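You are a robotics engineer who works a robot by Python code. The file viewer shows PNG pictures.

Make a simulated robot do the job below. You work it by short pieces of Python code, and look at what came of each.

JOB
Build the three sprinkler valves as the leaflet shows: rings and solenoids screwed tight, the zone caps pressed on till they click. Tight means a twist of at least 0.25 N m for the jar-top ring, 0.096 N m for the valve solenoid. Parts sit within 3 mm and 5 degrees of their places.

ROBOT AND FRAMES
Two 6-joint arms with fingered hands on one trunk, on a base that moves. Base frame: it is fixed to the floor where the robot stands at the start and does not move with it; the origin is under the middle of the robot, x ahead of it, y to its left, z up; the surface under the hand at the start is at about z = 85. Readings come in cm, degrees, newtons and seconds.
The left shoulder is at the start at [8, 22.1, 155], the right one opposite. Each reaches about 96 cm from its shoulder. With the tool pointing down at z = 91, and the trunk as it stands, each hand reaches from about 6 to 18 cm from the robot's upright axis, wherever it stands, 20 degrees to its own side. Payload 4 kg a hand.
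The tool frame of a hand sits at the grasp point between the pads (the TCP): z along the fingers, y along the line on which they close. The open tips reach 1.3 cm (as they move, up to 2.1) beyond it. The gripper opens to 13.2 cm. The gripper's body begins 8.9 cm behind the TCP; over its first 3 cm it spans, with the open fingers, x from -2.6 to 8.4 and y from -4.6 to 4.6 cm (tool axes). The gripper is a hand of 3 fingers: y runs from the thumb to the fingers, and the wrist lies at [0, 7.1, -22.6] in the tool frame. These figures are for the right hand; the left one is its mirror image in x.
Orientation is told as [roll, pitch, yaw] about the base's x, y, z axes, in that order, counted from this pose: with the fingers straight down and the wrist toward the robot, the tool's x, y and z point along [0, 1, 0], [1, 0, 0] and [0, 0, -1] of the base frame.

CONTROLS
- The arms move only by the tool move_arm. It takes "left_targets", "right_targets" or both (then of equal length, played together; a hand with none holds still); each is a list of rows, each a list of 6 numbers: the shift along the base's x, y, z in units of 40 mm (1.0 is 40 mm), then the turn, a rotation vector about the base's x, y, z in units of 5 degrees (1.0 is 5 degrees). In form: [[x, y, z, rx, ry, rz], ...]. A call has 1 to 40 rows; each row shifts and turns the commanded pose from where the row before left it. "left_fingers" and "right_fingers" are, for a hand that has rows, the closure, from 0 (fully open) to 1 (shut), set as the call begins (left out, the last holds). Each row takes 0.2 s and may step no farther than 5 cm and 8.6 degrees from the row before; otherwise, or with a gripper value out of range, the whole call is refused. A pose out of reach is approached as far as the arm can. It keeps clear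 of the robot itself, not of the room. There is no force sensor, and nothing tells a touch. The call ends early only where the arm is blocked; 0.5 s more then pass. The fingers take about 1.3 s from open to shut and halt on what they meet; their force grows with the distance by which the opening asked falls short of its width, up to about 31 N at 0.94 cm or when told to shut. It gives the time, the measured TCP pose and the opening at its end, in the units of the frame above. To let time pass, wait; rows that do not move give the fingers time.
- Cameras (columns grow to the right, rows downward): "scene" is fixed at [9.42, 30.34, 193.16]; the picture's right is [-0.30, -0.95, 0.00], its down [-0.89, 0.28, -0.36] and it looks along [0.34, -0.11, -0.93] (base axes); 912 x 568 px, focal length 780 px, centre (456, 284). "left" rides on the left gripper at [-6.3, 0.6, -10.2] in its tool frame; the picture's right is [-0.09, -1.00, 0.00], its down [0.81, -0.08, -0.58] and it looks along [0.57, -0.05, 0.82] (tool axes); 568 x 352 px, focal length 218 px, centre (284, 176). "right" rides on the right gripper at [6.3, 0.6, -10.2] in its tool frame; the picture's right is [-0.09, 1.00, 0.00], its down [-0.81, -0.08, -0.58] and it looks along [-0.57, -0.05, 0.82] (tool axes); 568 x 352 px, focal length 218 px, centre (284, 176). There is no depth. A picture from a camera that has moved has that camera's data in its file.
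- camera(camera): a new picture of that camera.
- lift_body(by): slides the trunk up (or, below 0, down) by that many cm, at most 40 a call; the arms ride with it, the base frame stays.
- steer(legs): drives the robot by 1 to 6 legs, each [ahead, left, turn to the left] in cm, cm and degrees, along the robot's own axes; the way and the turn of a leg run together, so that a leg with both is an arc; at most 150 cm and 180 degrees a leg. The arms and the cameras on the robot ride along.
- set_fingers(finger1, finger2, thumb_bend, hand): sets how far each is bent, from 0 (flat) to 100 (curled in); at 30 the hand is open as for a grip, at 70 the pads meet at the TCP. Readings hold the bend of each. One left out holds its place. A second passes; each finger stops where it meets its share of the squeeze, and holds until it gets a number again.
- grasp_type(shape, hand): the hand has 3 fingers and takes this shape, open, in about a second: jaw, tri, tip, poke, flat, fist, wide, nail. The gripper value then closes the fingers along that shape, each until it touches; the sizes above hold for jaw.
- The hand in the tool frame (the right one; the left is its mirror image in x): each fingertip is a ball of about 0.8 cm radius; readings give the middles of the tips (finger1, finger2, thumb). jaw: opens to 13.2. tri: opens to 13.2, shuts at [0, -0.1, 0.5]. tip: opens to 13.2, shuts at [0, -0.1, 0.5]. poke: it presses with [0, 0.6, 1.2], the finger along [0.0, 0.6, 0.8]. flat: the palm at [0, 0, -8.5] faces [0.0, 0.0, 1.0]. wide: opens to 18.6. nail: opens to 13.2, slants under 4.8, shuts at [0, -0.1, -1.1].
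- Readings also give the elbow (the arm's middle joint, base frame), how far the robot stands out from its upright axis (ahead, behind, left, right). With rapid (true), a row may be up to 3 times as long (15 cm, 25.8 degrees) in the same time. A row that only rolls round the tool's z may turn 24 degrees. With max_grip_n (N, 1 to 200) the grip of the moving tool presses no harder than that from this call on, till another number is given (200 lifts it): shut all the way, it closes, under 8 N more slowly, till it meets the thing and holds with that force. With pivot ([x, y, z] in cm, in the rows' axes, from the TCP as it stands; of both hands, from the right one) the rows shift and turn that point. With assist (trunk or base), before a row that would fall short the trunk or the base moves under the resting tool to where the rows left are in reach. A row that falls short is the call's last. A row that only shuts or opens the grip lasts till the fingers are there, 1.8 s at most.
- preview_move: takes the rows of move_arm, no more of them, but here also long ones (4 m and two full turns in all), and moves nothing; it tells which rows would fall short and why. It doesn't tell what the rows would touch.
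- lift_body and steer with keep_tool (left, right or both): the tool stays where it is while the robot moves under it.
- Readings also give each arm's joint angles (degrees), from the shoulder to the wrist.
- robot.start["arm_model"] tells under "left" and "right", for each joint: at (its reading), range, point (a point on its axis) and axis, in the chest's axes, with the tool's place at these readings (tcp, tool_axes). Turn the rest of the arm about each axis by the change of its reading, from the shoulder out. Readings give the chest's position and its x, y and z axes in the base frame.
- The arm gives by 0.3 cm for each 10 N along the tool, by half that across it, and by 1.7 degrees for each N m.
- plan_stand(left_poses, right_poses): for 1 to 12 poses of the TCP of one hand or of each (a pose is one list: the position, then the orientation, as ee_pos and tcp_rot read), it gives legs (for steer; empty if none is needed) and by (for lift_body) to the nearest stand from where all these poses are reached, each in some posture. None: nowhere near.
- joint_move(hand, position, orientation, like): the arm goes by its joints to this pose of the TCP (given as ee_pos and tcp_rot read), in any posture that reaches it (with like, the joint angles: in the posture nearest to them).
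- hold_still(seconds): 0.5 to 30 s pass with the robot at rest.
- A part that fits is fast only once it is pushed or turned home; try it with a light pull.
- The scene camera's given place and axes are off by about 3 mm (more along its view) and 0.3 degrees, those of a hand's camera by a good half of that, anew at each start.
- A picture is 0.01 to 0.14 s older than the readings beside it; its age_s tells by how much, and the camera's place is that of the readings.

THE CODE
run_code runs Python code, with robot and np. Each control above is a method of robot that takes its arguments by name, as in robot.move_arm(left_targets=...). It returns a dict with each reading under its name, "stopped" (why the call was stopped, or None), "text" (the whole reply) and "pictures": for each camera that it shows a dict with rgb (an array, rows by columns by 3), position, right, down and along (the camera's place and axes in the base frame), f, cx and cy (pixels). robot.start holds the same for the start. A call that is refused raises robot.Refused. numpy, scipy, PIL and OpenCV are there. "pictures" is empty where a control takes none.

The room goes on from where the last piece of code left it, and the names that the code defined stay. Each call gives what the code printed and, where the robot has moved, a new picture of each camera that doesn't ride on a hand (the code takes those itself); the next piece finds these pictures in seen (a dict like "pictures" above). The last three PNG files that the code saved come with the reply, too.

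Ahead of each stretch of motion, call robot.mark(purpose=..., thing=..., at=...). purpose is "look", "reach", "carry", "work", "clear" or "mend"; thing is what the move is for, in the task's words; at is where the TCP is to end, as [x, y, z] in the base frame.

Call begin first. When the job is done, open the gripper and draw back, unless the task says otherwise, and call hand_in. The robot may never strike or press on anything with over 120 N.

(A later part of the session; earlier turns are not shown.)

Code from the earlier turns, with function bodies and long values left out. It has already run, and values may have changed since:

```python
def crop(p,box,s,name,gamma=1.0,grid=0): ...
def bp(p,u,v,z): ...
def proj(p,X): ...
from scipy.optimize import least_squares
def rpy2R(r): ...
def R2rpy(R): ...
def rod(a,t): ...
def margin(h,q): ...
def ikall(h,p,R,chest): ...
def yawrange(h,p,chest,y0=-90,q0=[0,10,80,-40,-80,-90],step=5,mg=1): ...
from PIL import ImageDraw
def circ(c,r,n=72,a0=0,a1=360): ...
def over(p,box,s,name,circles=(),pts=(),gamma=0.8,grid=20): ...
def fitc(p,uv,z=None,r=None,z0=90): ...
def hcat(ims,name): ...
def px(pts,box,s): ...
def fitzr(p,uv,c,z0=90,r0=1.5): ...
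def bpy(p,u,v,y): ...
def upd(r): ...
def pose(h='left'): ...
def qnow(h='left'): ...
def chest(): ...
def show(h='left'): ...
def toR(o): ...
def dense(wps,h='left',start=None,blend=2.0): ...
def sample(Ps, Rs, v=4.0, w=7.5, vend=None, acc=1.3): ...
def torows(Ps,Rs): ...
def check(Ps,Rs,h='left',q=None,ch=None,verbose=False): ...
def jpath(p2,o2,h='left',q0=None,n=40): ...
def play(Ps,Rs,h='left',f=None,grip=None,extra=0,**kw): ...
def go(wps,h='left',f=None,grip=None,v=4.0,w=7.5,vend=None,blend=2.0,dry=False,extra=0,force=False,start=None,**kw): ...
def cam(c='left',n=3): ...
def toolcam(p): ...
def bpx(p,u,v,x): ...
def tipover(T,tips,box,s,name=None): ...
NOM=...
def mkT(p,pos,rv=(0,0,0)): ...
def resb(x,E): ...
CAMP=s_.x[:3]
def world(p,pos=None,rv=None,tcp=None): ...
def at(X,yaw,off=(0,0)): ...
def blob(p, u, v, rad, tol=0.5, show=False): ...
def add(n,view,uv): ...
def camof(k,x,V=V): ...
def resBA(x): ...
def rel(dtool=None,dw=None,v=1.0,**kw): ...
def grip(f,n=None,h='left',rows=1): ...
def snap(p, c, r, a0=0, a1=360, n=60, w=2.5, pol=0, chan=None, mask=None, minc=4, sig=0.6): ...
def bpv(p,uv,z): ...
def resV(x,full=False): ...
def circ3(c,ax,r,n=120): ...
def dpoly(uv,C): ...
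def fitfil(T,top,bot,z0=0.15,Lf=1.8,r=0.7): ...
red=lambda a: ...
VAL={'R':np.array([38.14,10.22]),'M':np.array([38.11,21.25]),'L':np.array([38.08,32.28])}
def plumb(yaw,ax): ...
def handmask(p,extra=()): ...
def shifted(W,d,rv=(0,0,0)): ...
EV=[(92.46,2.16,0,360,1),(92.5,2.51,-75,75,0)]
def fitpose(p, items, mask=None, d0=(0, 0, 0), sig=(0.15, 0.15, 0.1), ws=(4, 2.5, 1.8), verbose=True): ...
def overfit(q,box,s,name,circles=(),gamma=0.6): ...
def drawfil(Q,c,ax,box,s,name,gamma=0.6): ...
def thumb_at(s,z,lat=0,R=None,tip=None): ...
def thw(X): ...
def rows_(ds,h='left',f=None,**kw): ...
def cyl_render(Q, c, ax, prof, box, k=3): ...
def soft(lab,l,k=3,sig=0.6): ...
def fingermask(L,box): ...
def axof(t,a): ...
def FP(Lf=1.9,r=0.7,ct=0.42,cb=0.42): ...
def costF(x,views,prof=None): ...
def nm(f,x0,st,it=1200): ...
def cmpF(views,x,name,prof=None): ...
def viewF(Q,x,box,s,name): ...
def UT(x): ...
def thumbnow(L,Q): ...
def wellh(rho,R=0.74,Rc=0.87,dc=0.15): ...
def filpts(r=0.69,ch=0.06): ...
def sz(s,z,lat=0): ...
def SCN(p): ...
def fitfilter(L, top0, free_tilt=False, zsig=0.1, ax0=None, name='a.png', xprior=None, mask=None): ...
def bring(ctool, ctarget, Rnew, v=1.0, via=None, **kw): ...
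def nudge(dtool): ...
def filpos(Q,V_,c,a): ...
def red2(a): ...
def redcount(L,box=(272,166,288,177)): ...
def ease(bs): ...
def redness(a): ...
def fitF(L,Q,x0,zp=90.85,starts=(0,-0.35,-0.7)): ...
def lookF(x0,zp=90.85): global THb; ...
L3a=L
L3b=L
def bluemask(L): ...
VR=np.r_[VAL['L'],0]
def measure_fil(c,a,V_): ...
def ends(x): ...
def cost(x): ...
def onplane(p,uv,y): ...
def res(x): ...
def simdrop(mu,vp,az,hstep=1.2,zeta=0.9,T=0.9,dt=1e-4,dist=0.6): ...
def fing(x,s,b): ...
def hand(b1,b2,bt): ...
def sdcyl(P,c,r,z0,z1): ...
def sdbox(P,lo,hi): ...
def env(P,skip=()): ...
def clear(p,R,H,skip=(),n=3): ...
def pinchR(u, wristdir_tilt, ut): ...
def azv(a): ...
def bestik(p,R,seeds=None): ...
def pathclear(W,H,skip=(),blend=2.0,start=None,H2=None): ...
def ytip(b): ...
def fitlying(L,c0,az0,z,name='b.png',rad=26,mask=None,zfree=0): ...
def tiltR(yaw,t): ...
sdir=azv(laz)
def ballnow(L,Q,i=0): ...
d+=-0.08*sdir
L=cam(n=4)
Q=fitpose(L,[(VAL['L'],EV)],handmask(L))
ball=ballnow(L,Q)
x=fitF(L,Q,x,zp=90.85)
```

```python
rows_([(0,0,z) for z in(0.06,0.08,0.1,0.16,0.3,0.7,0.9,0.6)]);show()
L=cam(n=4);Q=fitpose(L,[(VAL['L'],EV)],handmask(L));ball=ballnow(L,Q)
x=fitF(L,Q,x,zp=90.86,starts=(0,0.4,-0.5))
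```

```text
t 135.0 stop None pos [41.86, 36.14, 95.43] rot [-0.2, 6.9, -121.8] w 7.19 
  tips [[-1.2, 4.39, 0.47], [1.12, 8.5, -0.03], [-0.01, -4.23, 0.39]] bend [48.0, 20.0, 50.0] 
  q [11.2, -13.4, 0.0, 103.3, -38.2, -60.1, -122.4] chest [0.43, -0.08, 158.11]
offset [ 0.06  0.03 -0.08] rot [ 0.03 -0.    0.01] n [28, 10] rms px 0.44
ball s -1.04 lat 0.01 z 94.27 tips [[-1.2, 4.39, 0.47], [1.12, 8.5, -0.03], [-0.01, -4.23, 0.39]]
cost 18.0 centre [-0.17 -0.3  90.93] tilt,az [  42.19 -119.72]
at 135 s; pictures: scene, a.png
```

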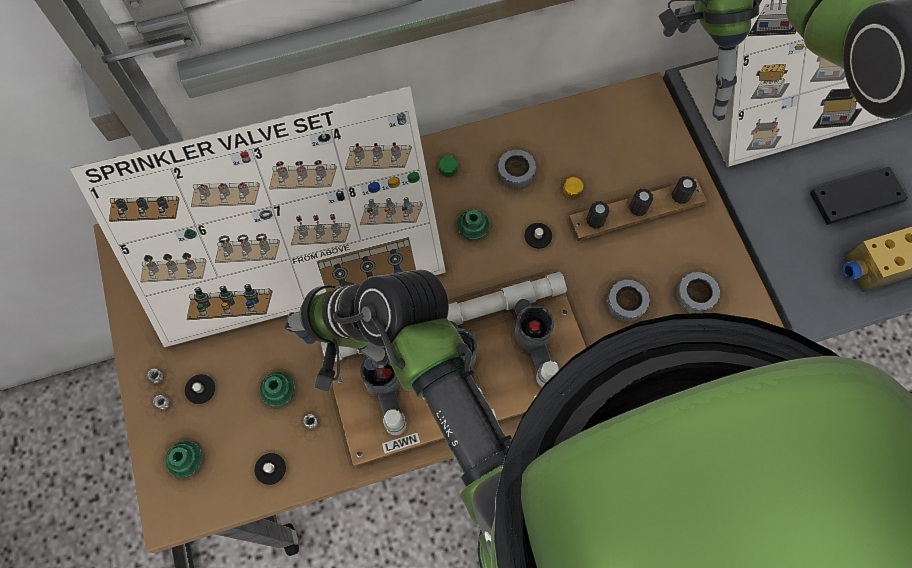

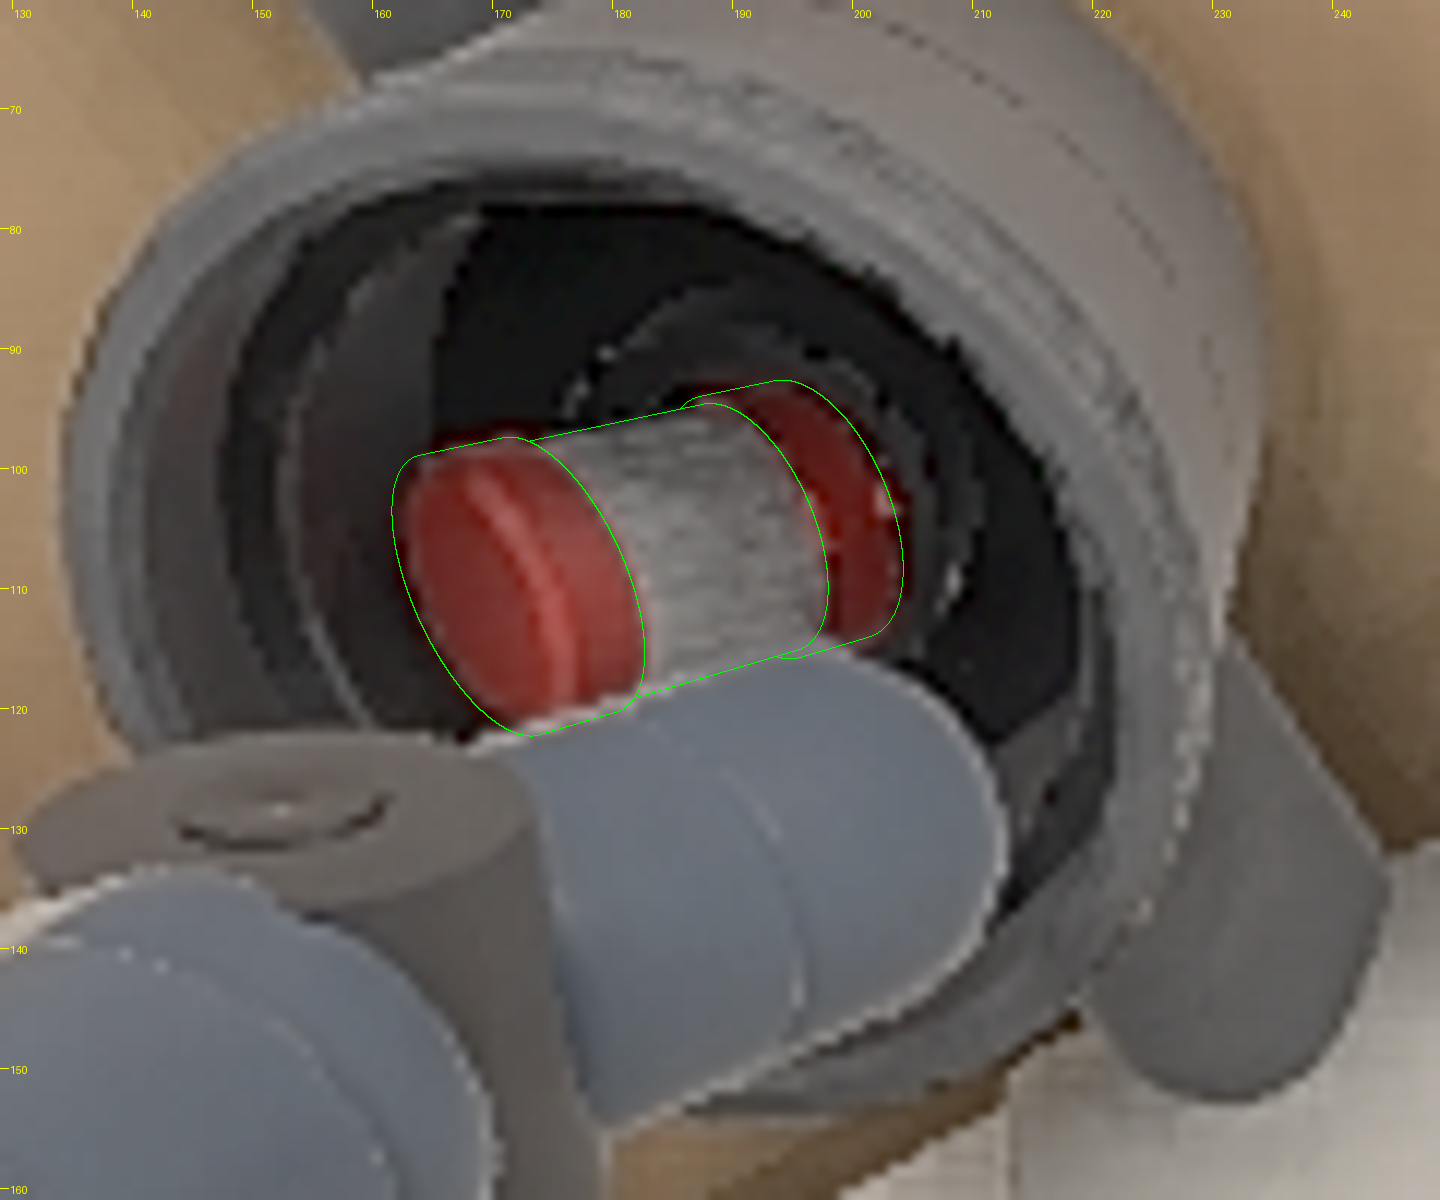

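```python
xF=x;laz=-120.5;sdir=azv(laz)
robot.mark(purpose='mend',thing='toppled filter (left valve)',at=[42.4,37.2,93.1])
upd(robot.set_fingers(finger1=30,finger2=62,hand='left'))
Rl=toR(laz);FB=np.array([-1.2,7.4,0.5])
off=Q['tcp']-L['tcp'];off[2]=-0.12
ph=VR+sz(0.85,93.9)-off-Rl@FB
p,R=pose()
go([(p+(ph-p)*0.5+[0,0,0.2],Rl),(ph,Rl)],v=1.0,blend=0.5,extra=1);show()
L=cam(n=4);Q=fitpose(L,[(VAL['L'],EV)],handmask(L));ball=ballnow(L,Q)
x=fitF(L,Q,xF,zp=90.9,starts=(0,))
print(clear(VR+sz(0.3,92.3)-off-Rl@FB,Rl,hand(30,62,50)[15:],n=3))
```

```text
t 137.5 stop None pos [42.38, 37.33, 94.44] rot [0.2, -0.2, -120.7] w 10.13 
  tips [[-1.13, 7.44, 0.59], [1.21, 2.07, 0.58], [-0.01, -4.23, 0.39]] bend [30.0, 62.0, 50.0] 
  q [16.9, -9.4, 0.0, 99.9, -29.1, -62.0, -130.1] chest [0.41, -0.08, 158.11]
offset [-0.03 -0.02 -0.08] rot [ 0.06  0.02 -0.01] n [44, 12] rms px 0.37
ball s 0.93 lat -0.10 z 93.88 tips [[-1.13, 7.44, 0.59], [1.21, 2.07, 0.58], [-0.01, -4.23, 0.39]]
cost 12.5 centre [-0.17 -0.28 90.95] tilt,az [  41.36 -120.05]
[(1.46, 'vL', 3), (1.89, 'pipe', 14), (4.84, 'board', 13)]
at 137 s; pictures: scene, a.png
```

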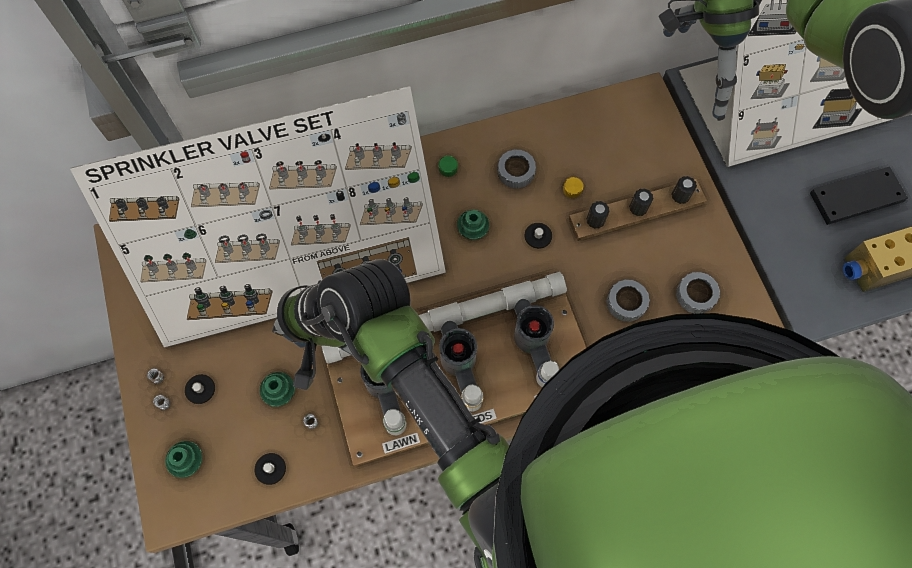

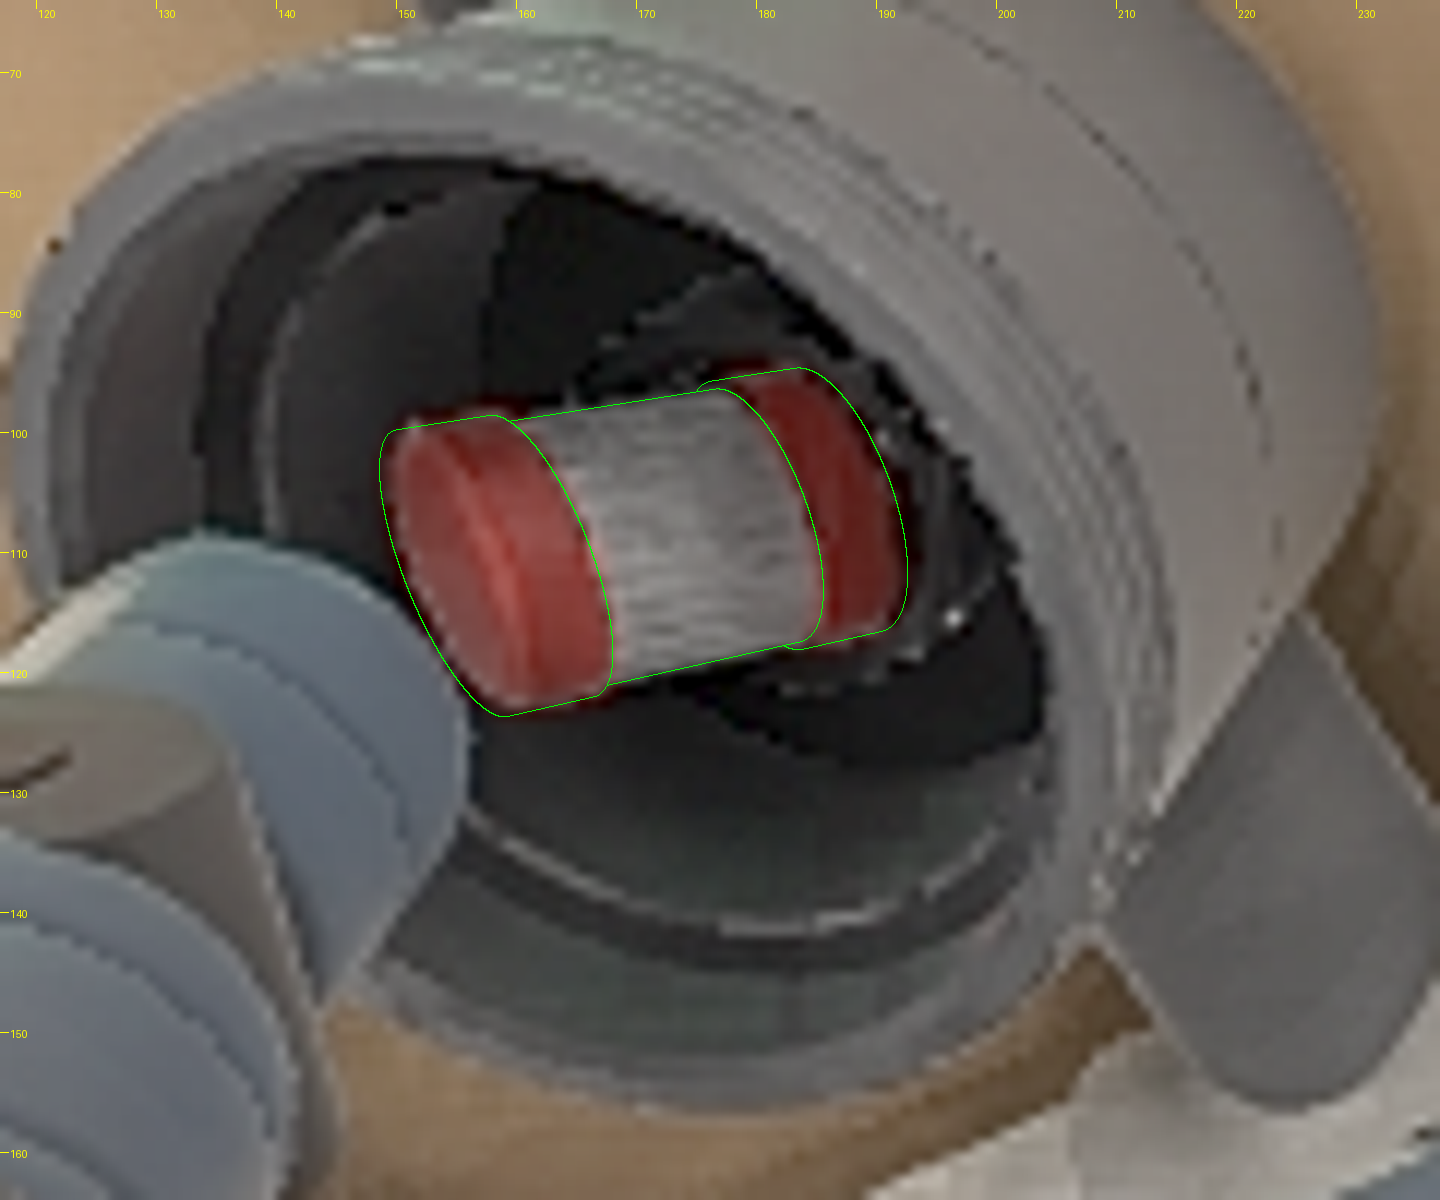

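```python
path=[sz(1.0,93.4),sz(1.05,92.95),sz(1.05,92.68),sz(1.03,92.5),sz(0.88,92.5),sz(0.72,92.53),sz(0.56,92.57),sz(0.42,92.6),sz(0.28,92.63)]
ds=np.diff(np.array([ball]+path),axis=0)
rows_(ds);show()
L=cam(n=4);Q=fitpose(L,[(VAL['L'],EV)],handmask(L));ball=ballnow(L,Q)
u,v=proj(Q,np.r_[VAL['L'],91.4]).astype(int)
viewF(Q,np.r_[VAL['L'],90.4,0,0],(u-55,v-45,u+55,v+45),10,'f.png')
```

```text
t 139.7 stop None pos [42.94, 37.69, 93.29] rot [0.2, -0.2, -120.7] w 10.21 
  tips [[-1.13, 7.44, 0.59], [1.21, 2.07, 0.58], [-0.01, -4.23, 0.39]] bend [29.0, 62.0, 50.0] 
  q [17.3, -8.3, 0.0, 96.8, -29.5, -60.0, -129.5] chest [0.46, -0.06, 158.11]
offset [-0.09  0.06 -0.19] rot [ 0.05  0.03 -0.01] n [41, 12] rms px 0.31
ball s 0.30 lat 0.10 z 92.61 tips [[-1.13, 7.44, 0.59], [1.21, 2.07, 0.58], [-0.01, -4.23, 0.39]]
at 140 s; pictures: scene, f.png
```

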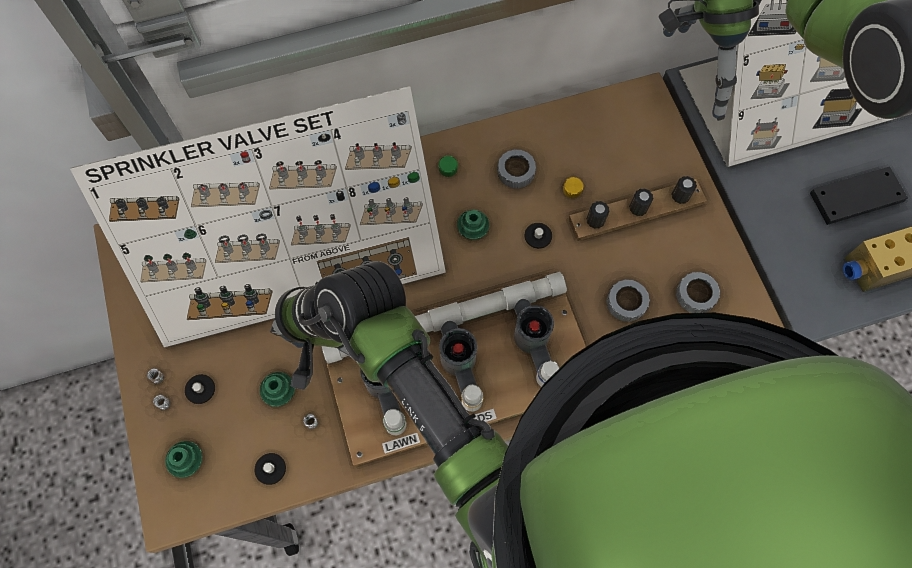

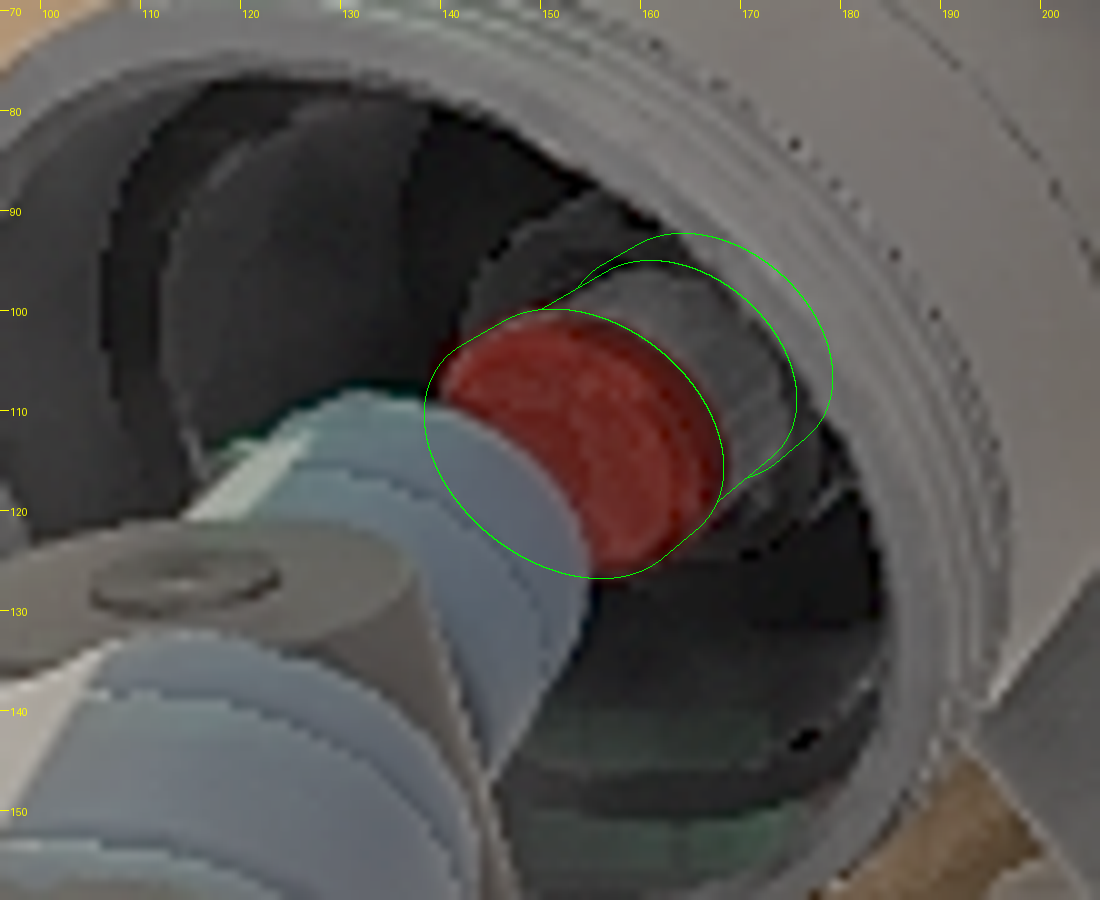

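```python
a=crop(L3a,(430,115,568,240),7,None,0.8,10);b=crop(L3b,(440,125,568,260),7,None,0.8,10)
hcat([a,b],'a.png')
S=cam('scene',5);Sc=SCN(S)
crop(Sc,(140,360,330,490),7,'s.png',0.8,10)
```

```text
at 140 s; pictures: a.png, s.png
```

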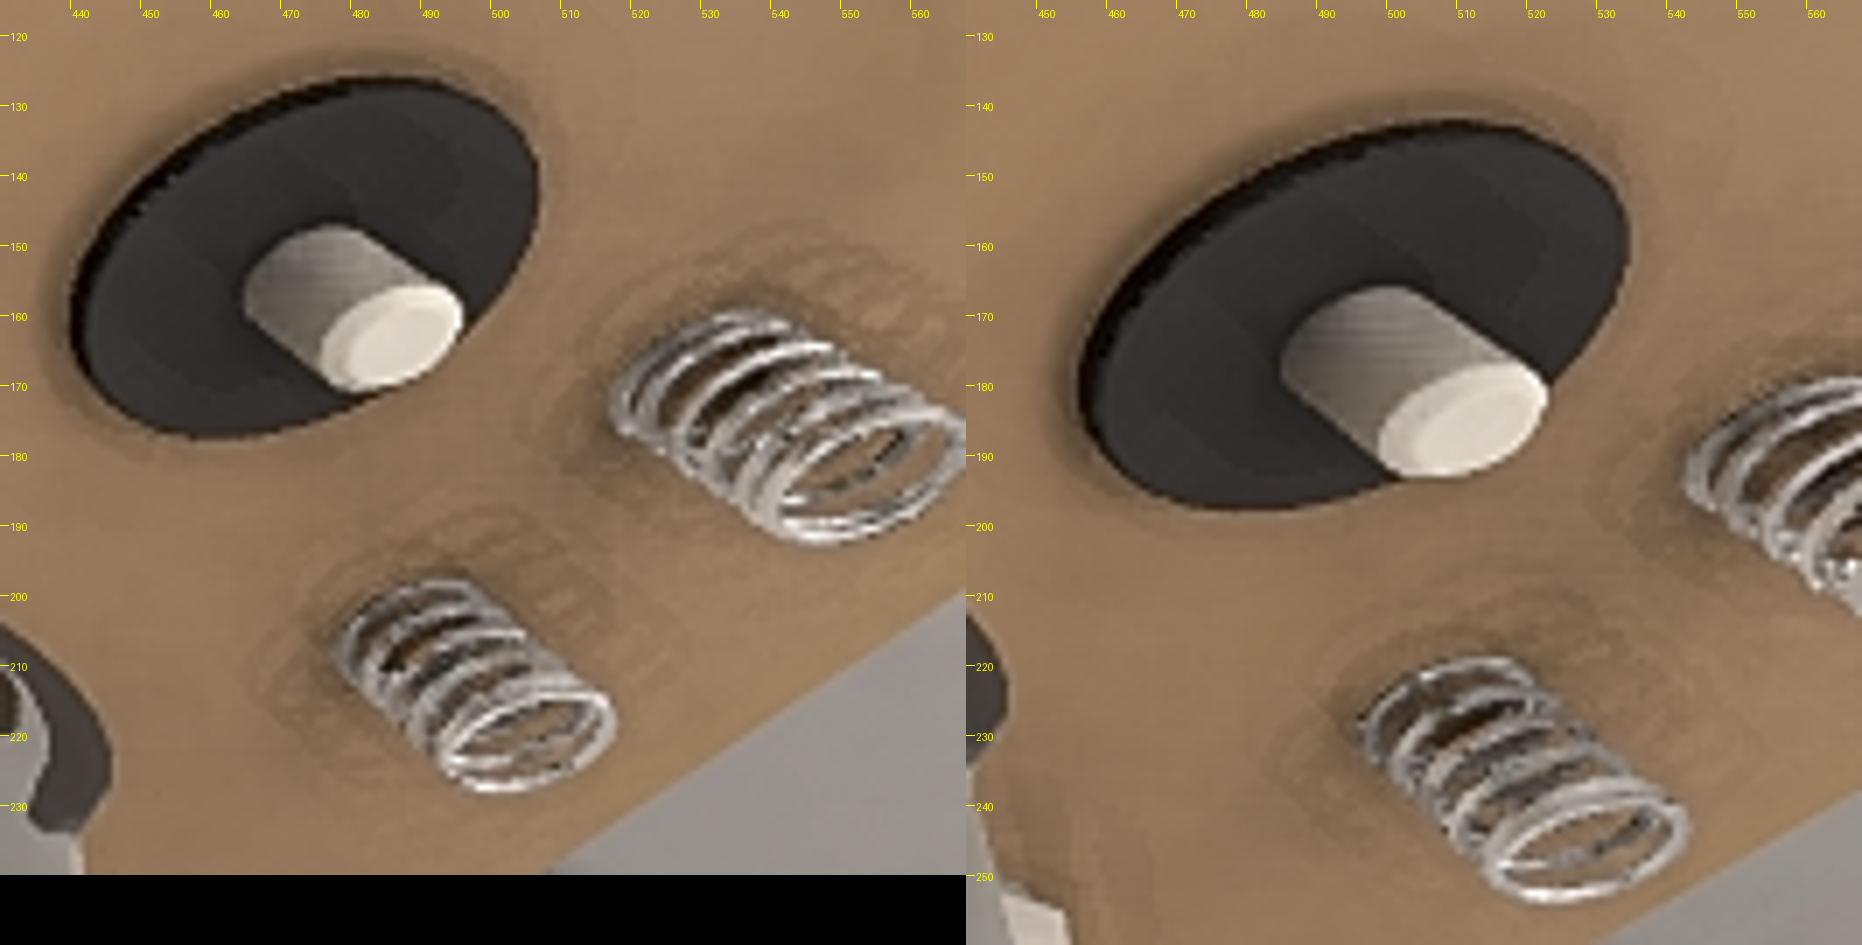

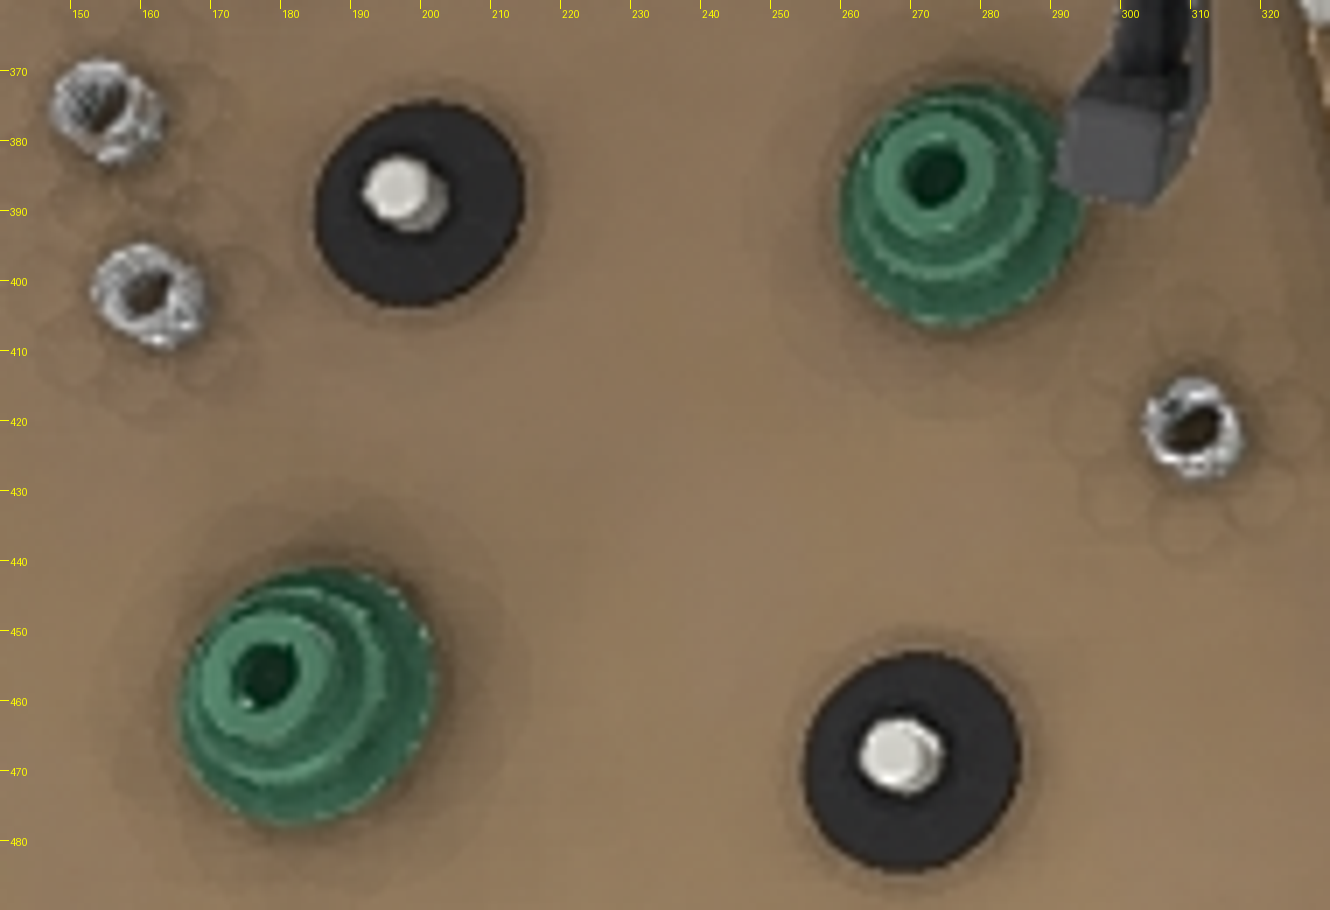

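```python
TZ=85.2
Wa=world(L3a);Wb=world(L3b)
def P7(pts,o):return np.array(pts,float)/7+o
oa=np.array([430,115]);ob=np.array([440-966/7,125])
dA={'top':P7([(540,190),(520,270),(480,305),(330,413),(220,438),(130,410),(88,330),(120,240),(220,140),(380,88),(490,105)],oa),
    'bot':P7([(70,320),(110,220),(200,135),(300,88),(400,76)],oa),
    'sb':P7([(243,300),(265,255),(330,225)],oa),
    'st':P7([(320,350),(350,305),(420,283),(463,315),(440,360),(360,392)],oa)}
dB={'top':P7([(1630,240),(1600,330),(1550,385),(1400,485),(1250,511),(1140,480),(1098,400),(1130,300),(1270,180),(1450,135),(1570,160)],ob),
    'bot':P7([(1077,400),(1115,290),(1230,180),(1350,133),(1460,120)],ob),
    'sb':P7([(1280,365),(1310,312),(1385,286)],ob),
    'st':P7([(1378,435),(1420,382),(1500,361),(1548,398),(1510,455),(1430,478)],ob)}
for Wc,d in((Wa,dA),(Wb,dB)):
    def res(x):
        o=[]
        for k,z,r in(('top',TZ+x[2],x[3]),('bot',TZ,x[3]),('sb',TZ+x[2],x[4]),('st',TZ+x[5],x[4])):
            X=bpv(Wc,d[k],z);o.append(np.hypot(X[:,0]-x[0],X[:,1]-x[1])-r)
        return np.concatenate(o)
    s=least_squares(res,[44.8,57.1,0.3,2.1,0.6,1.8]);print(s.x,np.abs(s.fun).max())
sp={'top':P7([(437,760),(480,708),(560,687),(615,715),(585,770),(505,793)],oa),'bot':P7([(330,650),(365,605),(440,578)],oa)}
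def res(x):
    o=[]
    for k,z in(('top',TZ+x[2]),('bot',TZ+0.07)):
        X=bpv(Wa,sp[k],z);o.append(np.hypot(X[:,0]-x[0],X[:,1]-x[1])-x[3])
    return np.concatenate(o)
s=least_squares(res,[48.3,62.5,2.1,0.9]);print('spring',s.x)
PX={'dia1':(196.6,387,86.95),'dia2':(267.8,467.7,86.95),'spr1':(153.7,374.6,87.3),'spr2':(159.6,401,87.3),'spr3':(309.8,420,87.3),'bon1':(273.4,384.8,88.4),'bon2':(178,456.4,88.4)}
for k,(u,v,z) in PX.items():print(k,bp(Sc,u,v,z))
crop(Sc,(420,130,730,330),5,'s.png',0.8,10)
```

```text
[44.9  57.27  0.29  2.05  0.6   1.55] 0.0995567258236858
[45.07 57.28  0.3   2.1   0.62  1.57] 0.11336589518896822
spring [48.32 62.6   1.88  0.88]
dia1 [44.91 57.18 86.95]
dia2 [31.14 50.1  86.95]
spr1 [48.33 62.48 87.3 ]
spr2 [44.37 62.32 87.3 ]
spr3 [35.63 43.19 87.3 ]
bon1 [41.58 46.69 88.4 ]
bon2 [35.85 60.9  88.4 ]
at 140 s; pictures: s.png
```

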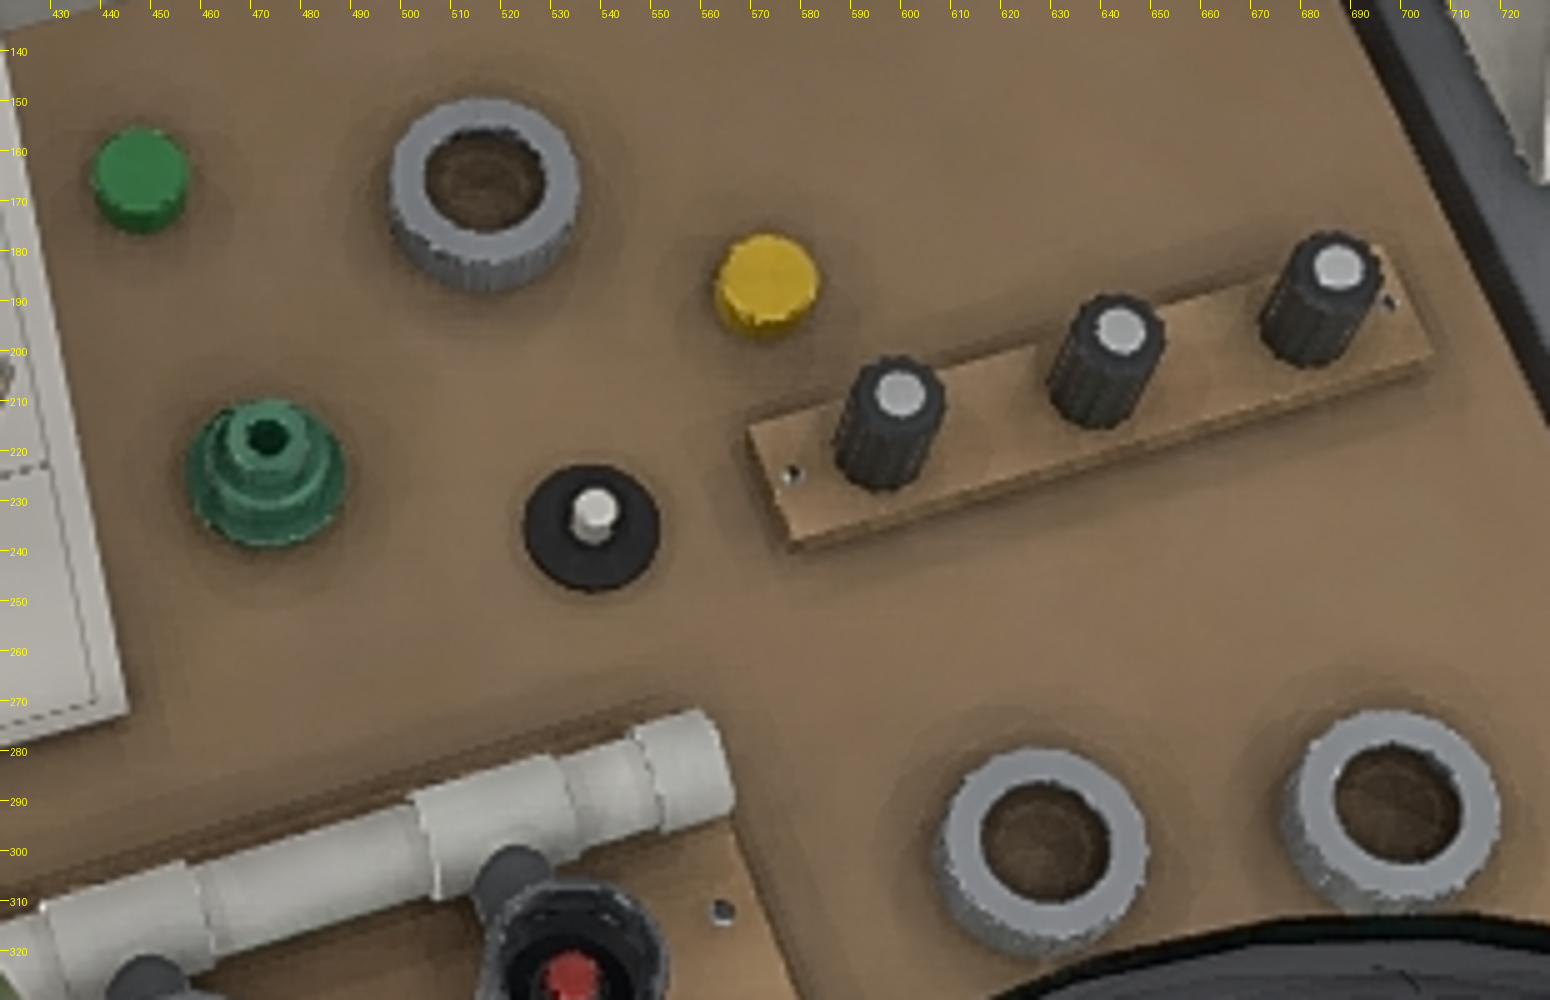

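```python
def partR(tx,ty):
    up=-np.array([tx,ty,1.]);up/=np.linalg.norm(up);ex=np.array([1.,0,0])-up[0]*up;ex/=np.linalg.norm(ex)
    return np.stack([ex,np.cross(up,ex),up],1)
def inpart(T,c,tx,ty):
    Rq=partR(tx,ty);q=dict(T);q['position']=Rq.T@(T['position']-c)
    for k in NOM:q[k]=Rq.T@T[k]
    return q
def fitpart(L,Es,c0,ax0=None,sig=(0.4,0.4,0.1),tsig=0.002,mask=None,ws=(5,3,1.8),name='a.png',box=None,scale=8,verbose=True):
    # tool frame: c = centre of the part's base, ax = its axis pointing down; Es: (height above base, r, a0, a1, pol), angle 0 = away from the camera
    T=mkT(L,CAMP);dn=L['R'].T@np.array([0,0,-1.]) if ax0 is None else np.array(ax0,float)
    x0=np.r_[c0,dn[:2]/dn[2]];x=x0.copy();mask=handmask(L) if mask is None else mask
    for w in ws:
        q=inpart(T,x[:3],x[3],x[4]);az=np.degrees(np.arctan2(-q['position'][1],-q['position'][0]));O=[]
        for z,r,a0,a1,pol in Es:
            uv=snap(q,np.r_[0,0,z],r,az+a0,az+a1,n=max(8,int((a1-a0)/(6 if r>1 else 12))),w=w,pol=pol,mask=mask)
            O.append((z,r,uv))
        def res(x):
            q=inpart(T,x[:3],x[3],x[4]);o=[(x[:3]-x0[:3])/np.array(sig),(x[3:]-x0[3:])/tsig]
            for z,r,uv in O:
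                if len(uv):X=bpv(q,uv,z);o.append((np.hypot(X[:,0],X[:,1])-r)*218/np.linalg.norm(X-q['position'],axis=1)/0.8)
            return np.concatenate(o)
        s=least_squares(res,x,loss='soft_l1',f_scale=0.6);x=s.x
    ax=np.r_[x[3:],1];ax/=np.linalg.norm(ax);q=inpart(T,x[:3],x[3],x[4])
    if verbose:print('base',x[:3],'lean',np.degrees(np.arctan(x[3:])),'n',[len(o[2]) for o in O],'rms',(np.sqrt(np.mean(s.fun[5:]**2))*0.8).round(2),'| world',L['tcp']+L['R']@x[:3])
    if name:
        if box is None:
            uv=np.vstack([proj(q,circ(np.r_[0,0,z],r,24)) for z,r,*_ in Es]);box=(int(uv[:,0].min()-16),int(uv[:,1].min()-16),int(uv[:,0].max()+16),int(uv[:,1].max()+16))
            scale=min(10,900/(box[2]-box[0]))
        im=crop(L,box,scale,None,0.7,10);d=ImageDraw.Draw(im)
        for z,r,uv in O:
            for u,v in (proj(q,circ(np.r_[0,0,z],r,72))-box[:2])*scale:d.ellipse([u-1,v-1,u+1,v+1],fill=(0,255,255))
            for u,v in (uv-box[:2])*scale:d.ellipse([u-1.5,v-1.5,u+1.5,v+1.5],fill=(255,0,0))
        im.save(name)
    return x[:3],ax
def intool(L,X):return L['R'].T@(np.array(X,float)-L['tcp'])
ED=[(0.3,2.07,-85,85,1),(0.0,2.07,95,265,1),(1.55,0.61,-90,90,-1),(0.3,0.61,100,260,-1)]
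DIA={'dia1':np.array([44.93,57.22,TZ]),'dia2':np.array([31.14,50.1,TZ]),'dia3':bp(Sc,538.3,235.5,85.4)*[1,1,0]+[0,0,TZ]};print(DIA)
utd=[1.2,2.1,0.25]
def Rpin(yaw):return pinchR(azv(yaw+29.7),0,utd)
Rd=Rpin(-90);print(R2rpy(Rd))
ctd=np.array([0.6,-0.03,0.28])   # top of the stem in the tool frame
pd=DIA['dia2']+[0,0,1.6]-Rd@ctd
p,R=pose()
robot.mark(purpose='reach',thing='diaphragm (left valve)',at=list(pd.round(1)))
rows_([(0,0,0.6),(0,0,1.2),(0,0.1,0.6)])
L=cam(n=3);Q=fitpose(L,[(VAL['L'],EV)],handmask(L));u,v=proj(Q,np.r_[VAL['L'],91.4]).astype(int)
viewF(Q,np.r_[VAL['L'],90.4,0,0],(u-45,v-35,u+45,v+35),7,'f.png')
p,R=pose();W=[([37,44,95.3],Rpin(-105)),(pd+[0.5,-0.5,5],Rd),(pd+[0,0,2.3],Rd)]
pathclear(W,hand(30,62,50),H2=hand(63,63,63))
go(W,f=0.83,v=3.5);show()
L=cam(n=4);c,a=fitpart(L,ED,intool(L,DIA['dia2']))
```

```text
{'dia1': array([44.93, 57.22, 85.2 ]), 'dia2': array([31.14, 50.1 , 85.2 ]), 'dia3': array([53.15,  3.73, 85.2 ])}
[  2.94  -5.12 -90.18]
offset [ 0.07  0.02 -0.09] rot [0.06 0.01 0.01] n [43, 14] rms px 0.33
closest ((1.32, 'dia2', 30), array([30.5, 50.1, 89.4]))
t 143.0 stop None pos [30.73, 50.16, 89.45] rot [2.9, -4.9, -90.0] w 2.27 
  tips [[-1.19, 1.87, 0.49], [1.25, 1.91, 0.52], [0.0, -2.01, 0.46]] bend [63.0, 63.0, 63.0] 
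  q [47.2, -9.2, 0.0, 92.0, -25.5, -56.6, -126.9] chest [0.43, -0.02, 158.11]
base [ 0.28 -0.4   4.22] lean [-2.9  -4.91] n [15, 26, 15, 13] rms 0.28 | world [31.22 50.2  85.24]
at 143 s; pictures: scene, f.png, a.png
```

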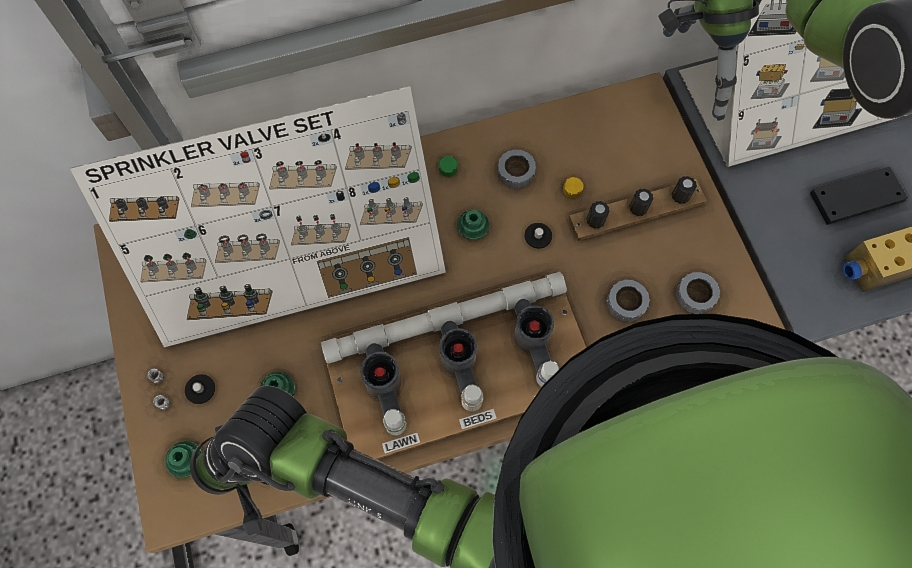

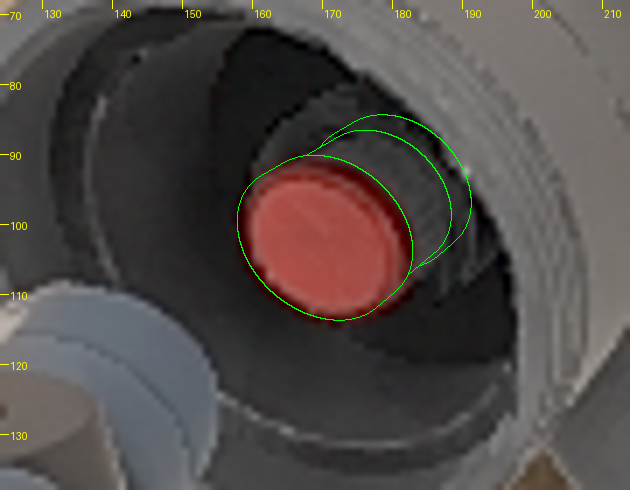

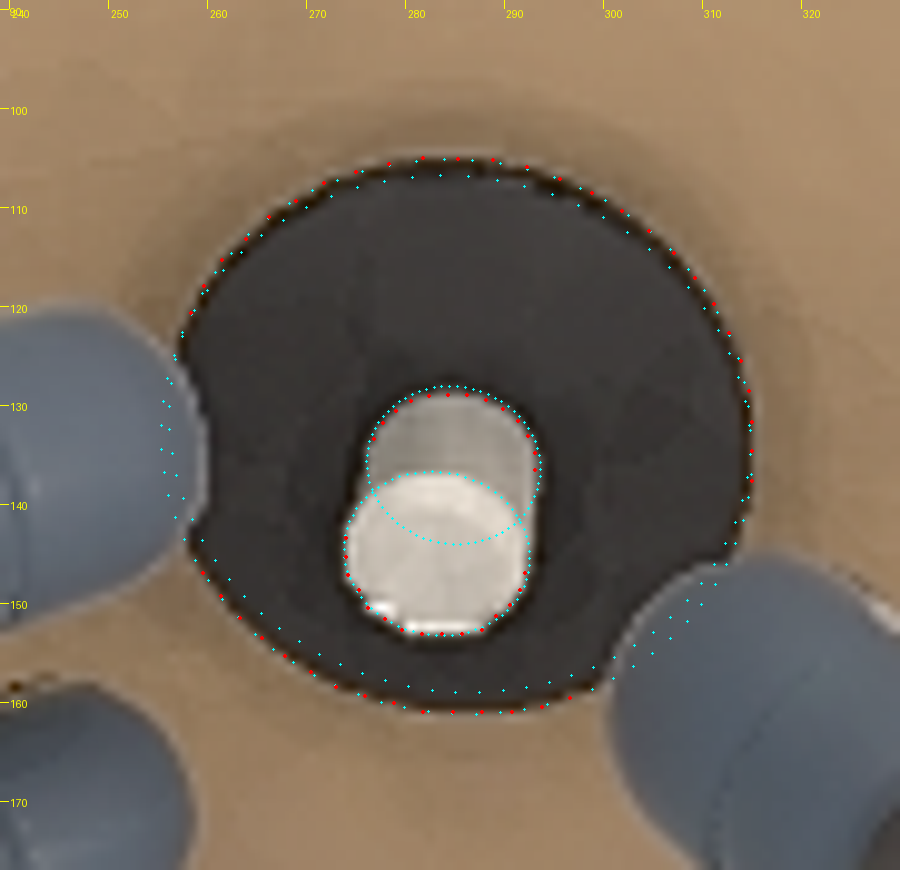

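```python
def descend(c,ax,ctarget,n=4):
    # move (no turn) so that the tool-frame point c comes to ctarget; sideways part first
    p,R=pose();d=R@(np.array(c)-np.array(ctarget));fr={4:[(0.5,0.28),(0.5,0.37),(0,0.24),(0,0.11)],3:[(0.6,0.42),(0.4,0.4),(0,0.18)],2:[(0.8,0.62),(0.2,0.38)]}[n]
    return [d*[a,a,b] for a,b in fr]
top=c-1.62*a
rows_(descend(top,a,ctd));show()
L=cam(n=4);c,a=fitpart(L,ED,ctd+1.62*a);print('top',c-1.62*a)
```

```text
t 144.2 stop None pos [30.47, 50.28, 87.04] rot [2.8, -4.9, -90.3] w 2.25 
  tips [[-1.19, 1.87, 0.49], [1.25, 1.91, 0.52], [0.0, -2.01, 0.46]] bend [63.0, 63.0, 63.0] 
  q [47.5, -8.2, 0.0, 87.0, -26.7, -52.8, -124.9] chest [0.42, -0.03, 158.11]
base [ 0.56 -0.12  1.89] lean [-2.8  -4.91] n [13, 15, 15, 13] rms 0.36 | world [31.12 50.23 85.17]
top [0.64 0.02 0.28]
at 144 s; pictures: scene, a.png
```

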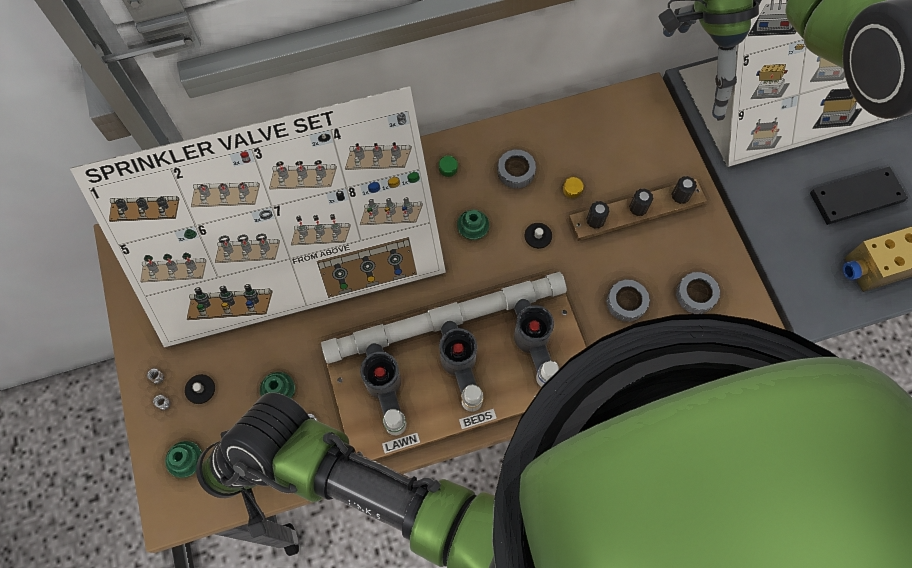

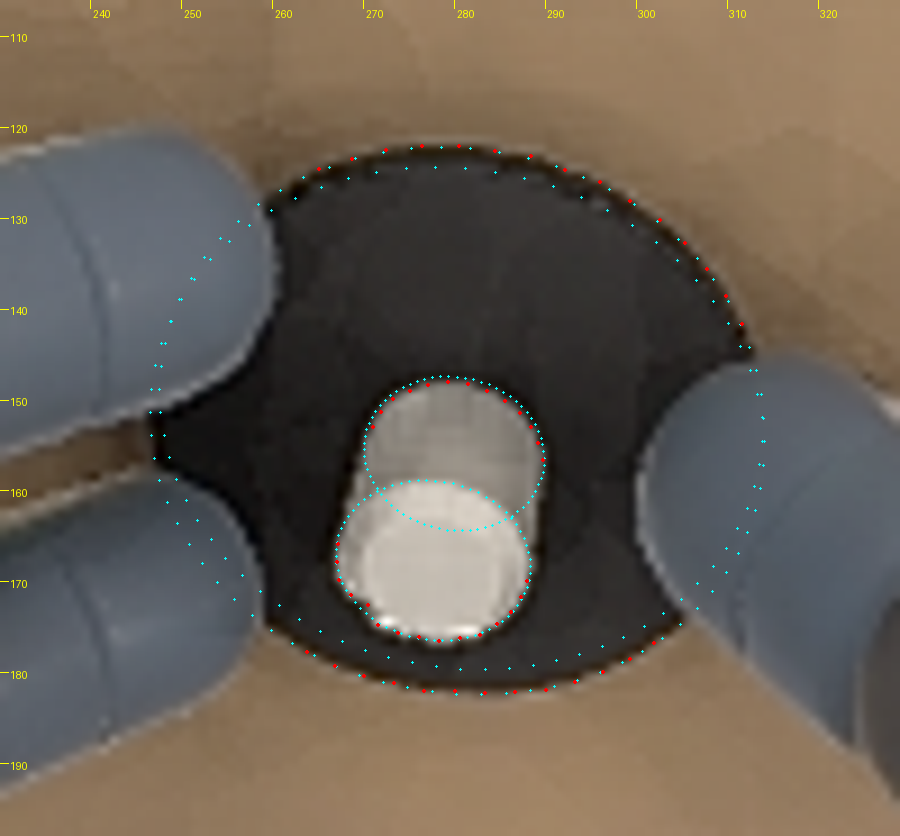

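```python
ED=[(0.3,2.07,-85,85,1),(0.0,2.07,95,265,1),(1.54,0.595,-90,90,-1),(0.3,0.595,100,260,-1)]
upd(robot.set_fingers(finger1=47,finger2=70.5,thumb_bend=70.5,hand='left'));show()
robot.mark(purpose='carry',thing='diaphragm (left valve)',at=[37.5,32.3,93.6])
rows_([(0,0,0.3),(0,0,0.6),(0,0,0.5)]);show()
L=cam(n=4);c1,a1=fitpart(L,ED,c,ax0=a,tsig=0.1,sig=(0.3,0.3,0.08));print('top',c1-1.62*a1)
```

```text
t 145.6 stop None pos [30.48, 50.27, 87.06] rot [3.0, -4.7, -90.1] w 4.06 
  tips [[-1.19, 4.56, 0.61], [1.22, 1.09, 0.63], [0.06, -0.89, 0.36]] bend [47.0, 67.0, 70.0] 
  q [47.5, -8.3, 0.0, 87.0, -26.7, -52.9, -124.9] chest [0.42, -0.03, 158.11]
t 146.7 stop None pos [30.53, 50.21, 88.45] rot [3.0, -4.7, -90.1] w 4.01 
  tips [[-1.19, 4.56, 0.61], [1.17, 1.2, 0.71], [0.01, -0.72, 0.37]] bend [47.0, 67.0, 71.0] 
  q [47.4, -8.9, 0.0, 90.0, -26.0, -55.0, -126.1] chest [0.42, -0.04, 158.11]
base [ 0.51 -0.13  1.81] lean [-5.84 -8.  ] n [8, 24, 5, 5] rms 0.33 | world [31.14 50.19 86.67]
top [0.68 0.09 0.21]
at 147 s; pictures: scene, a.png
```

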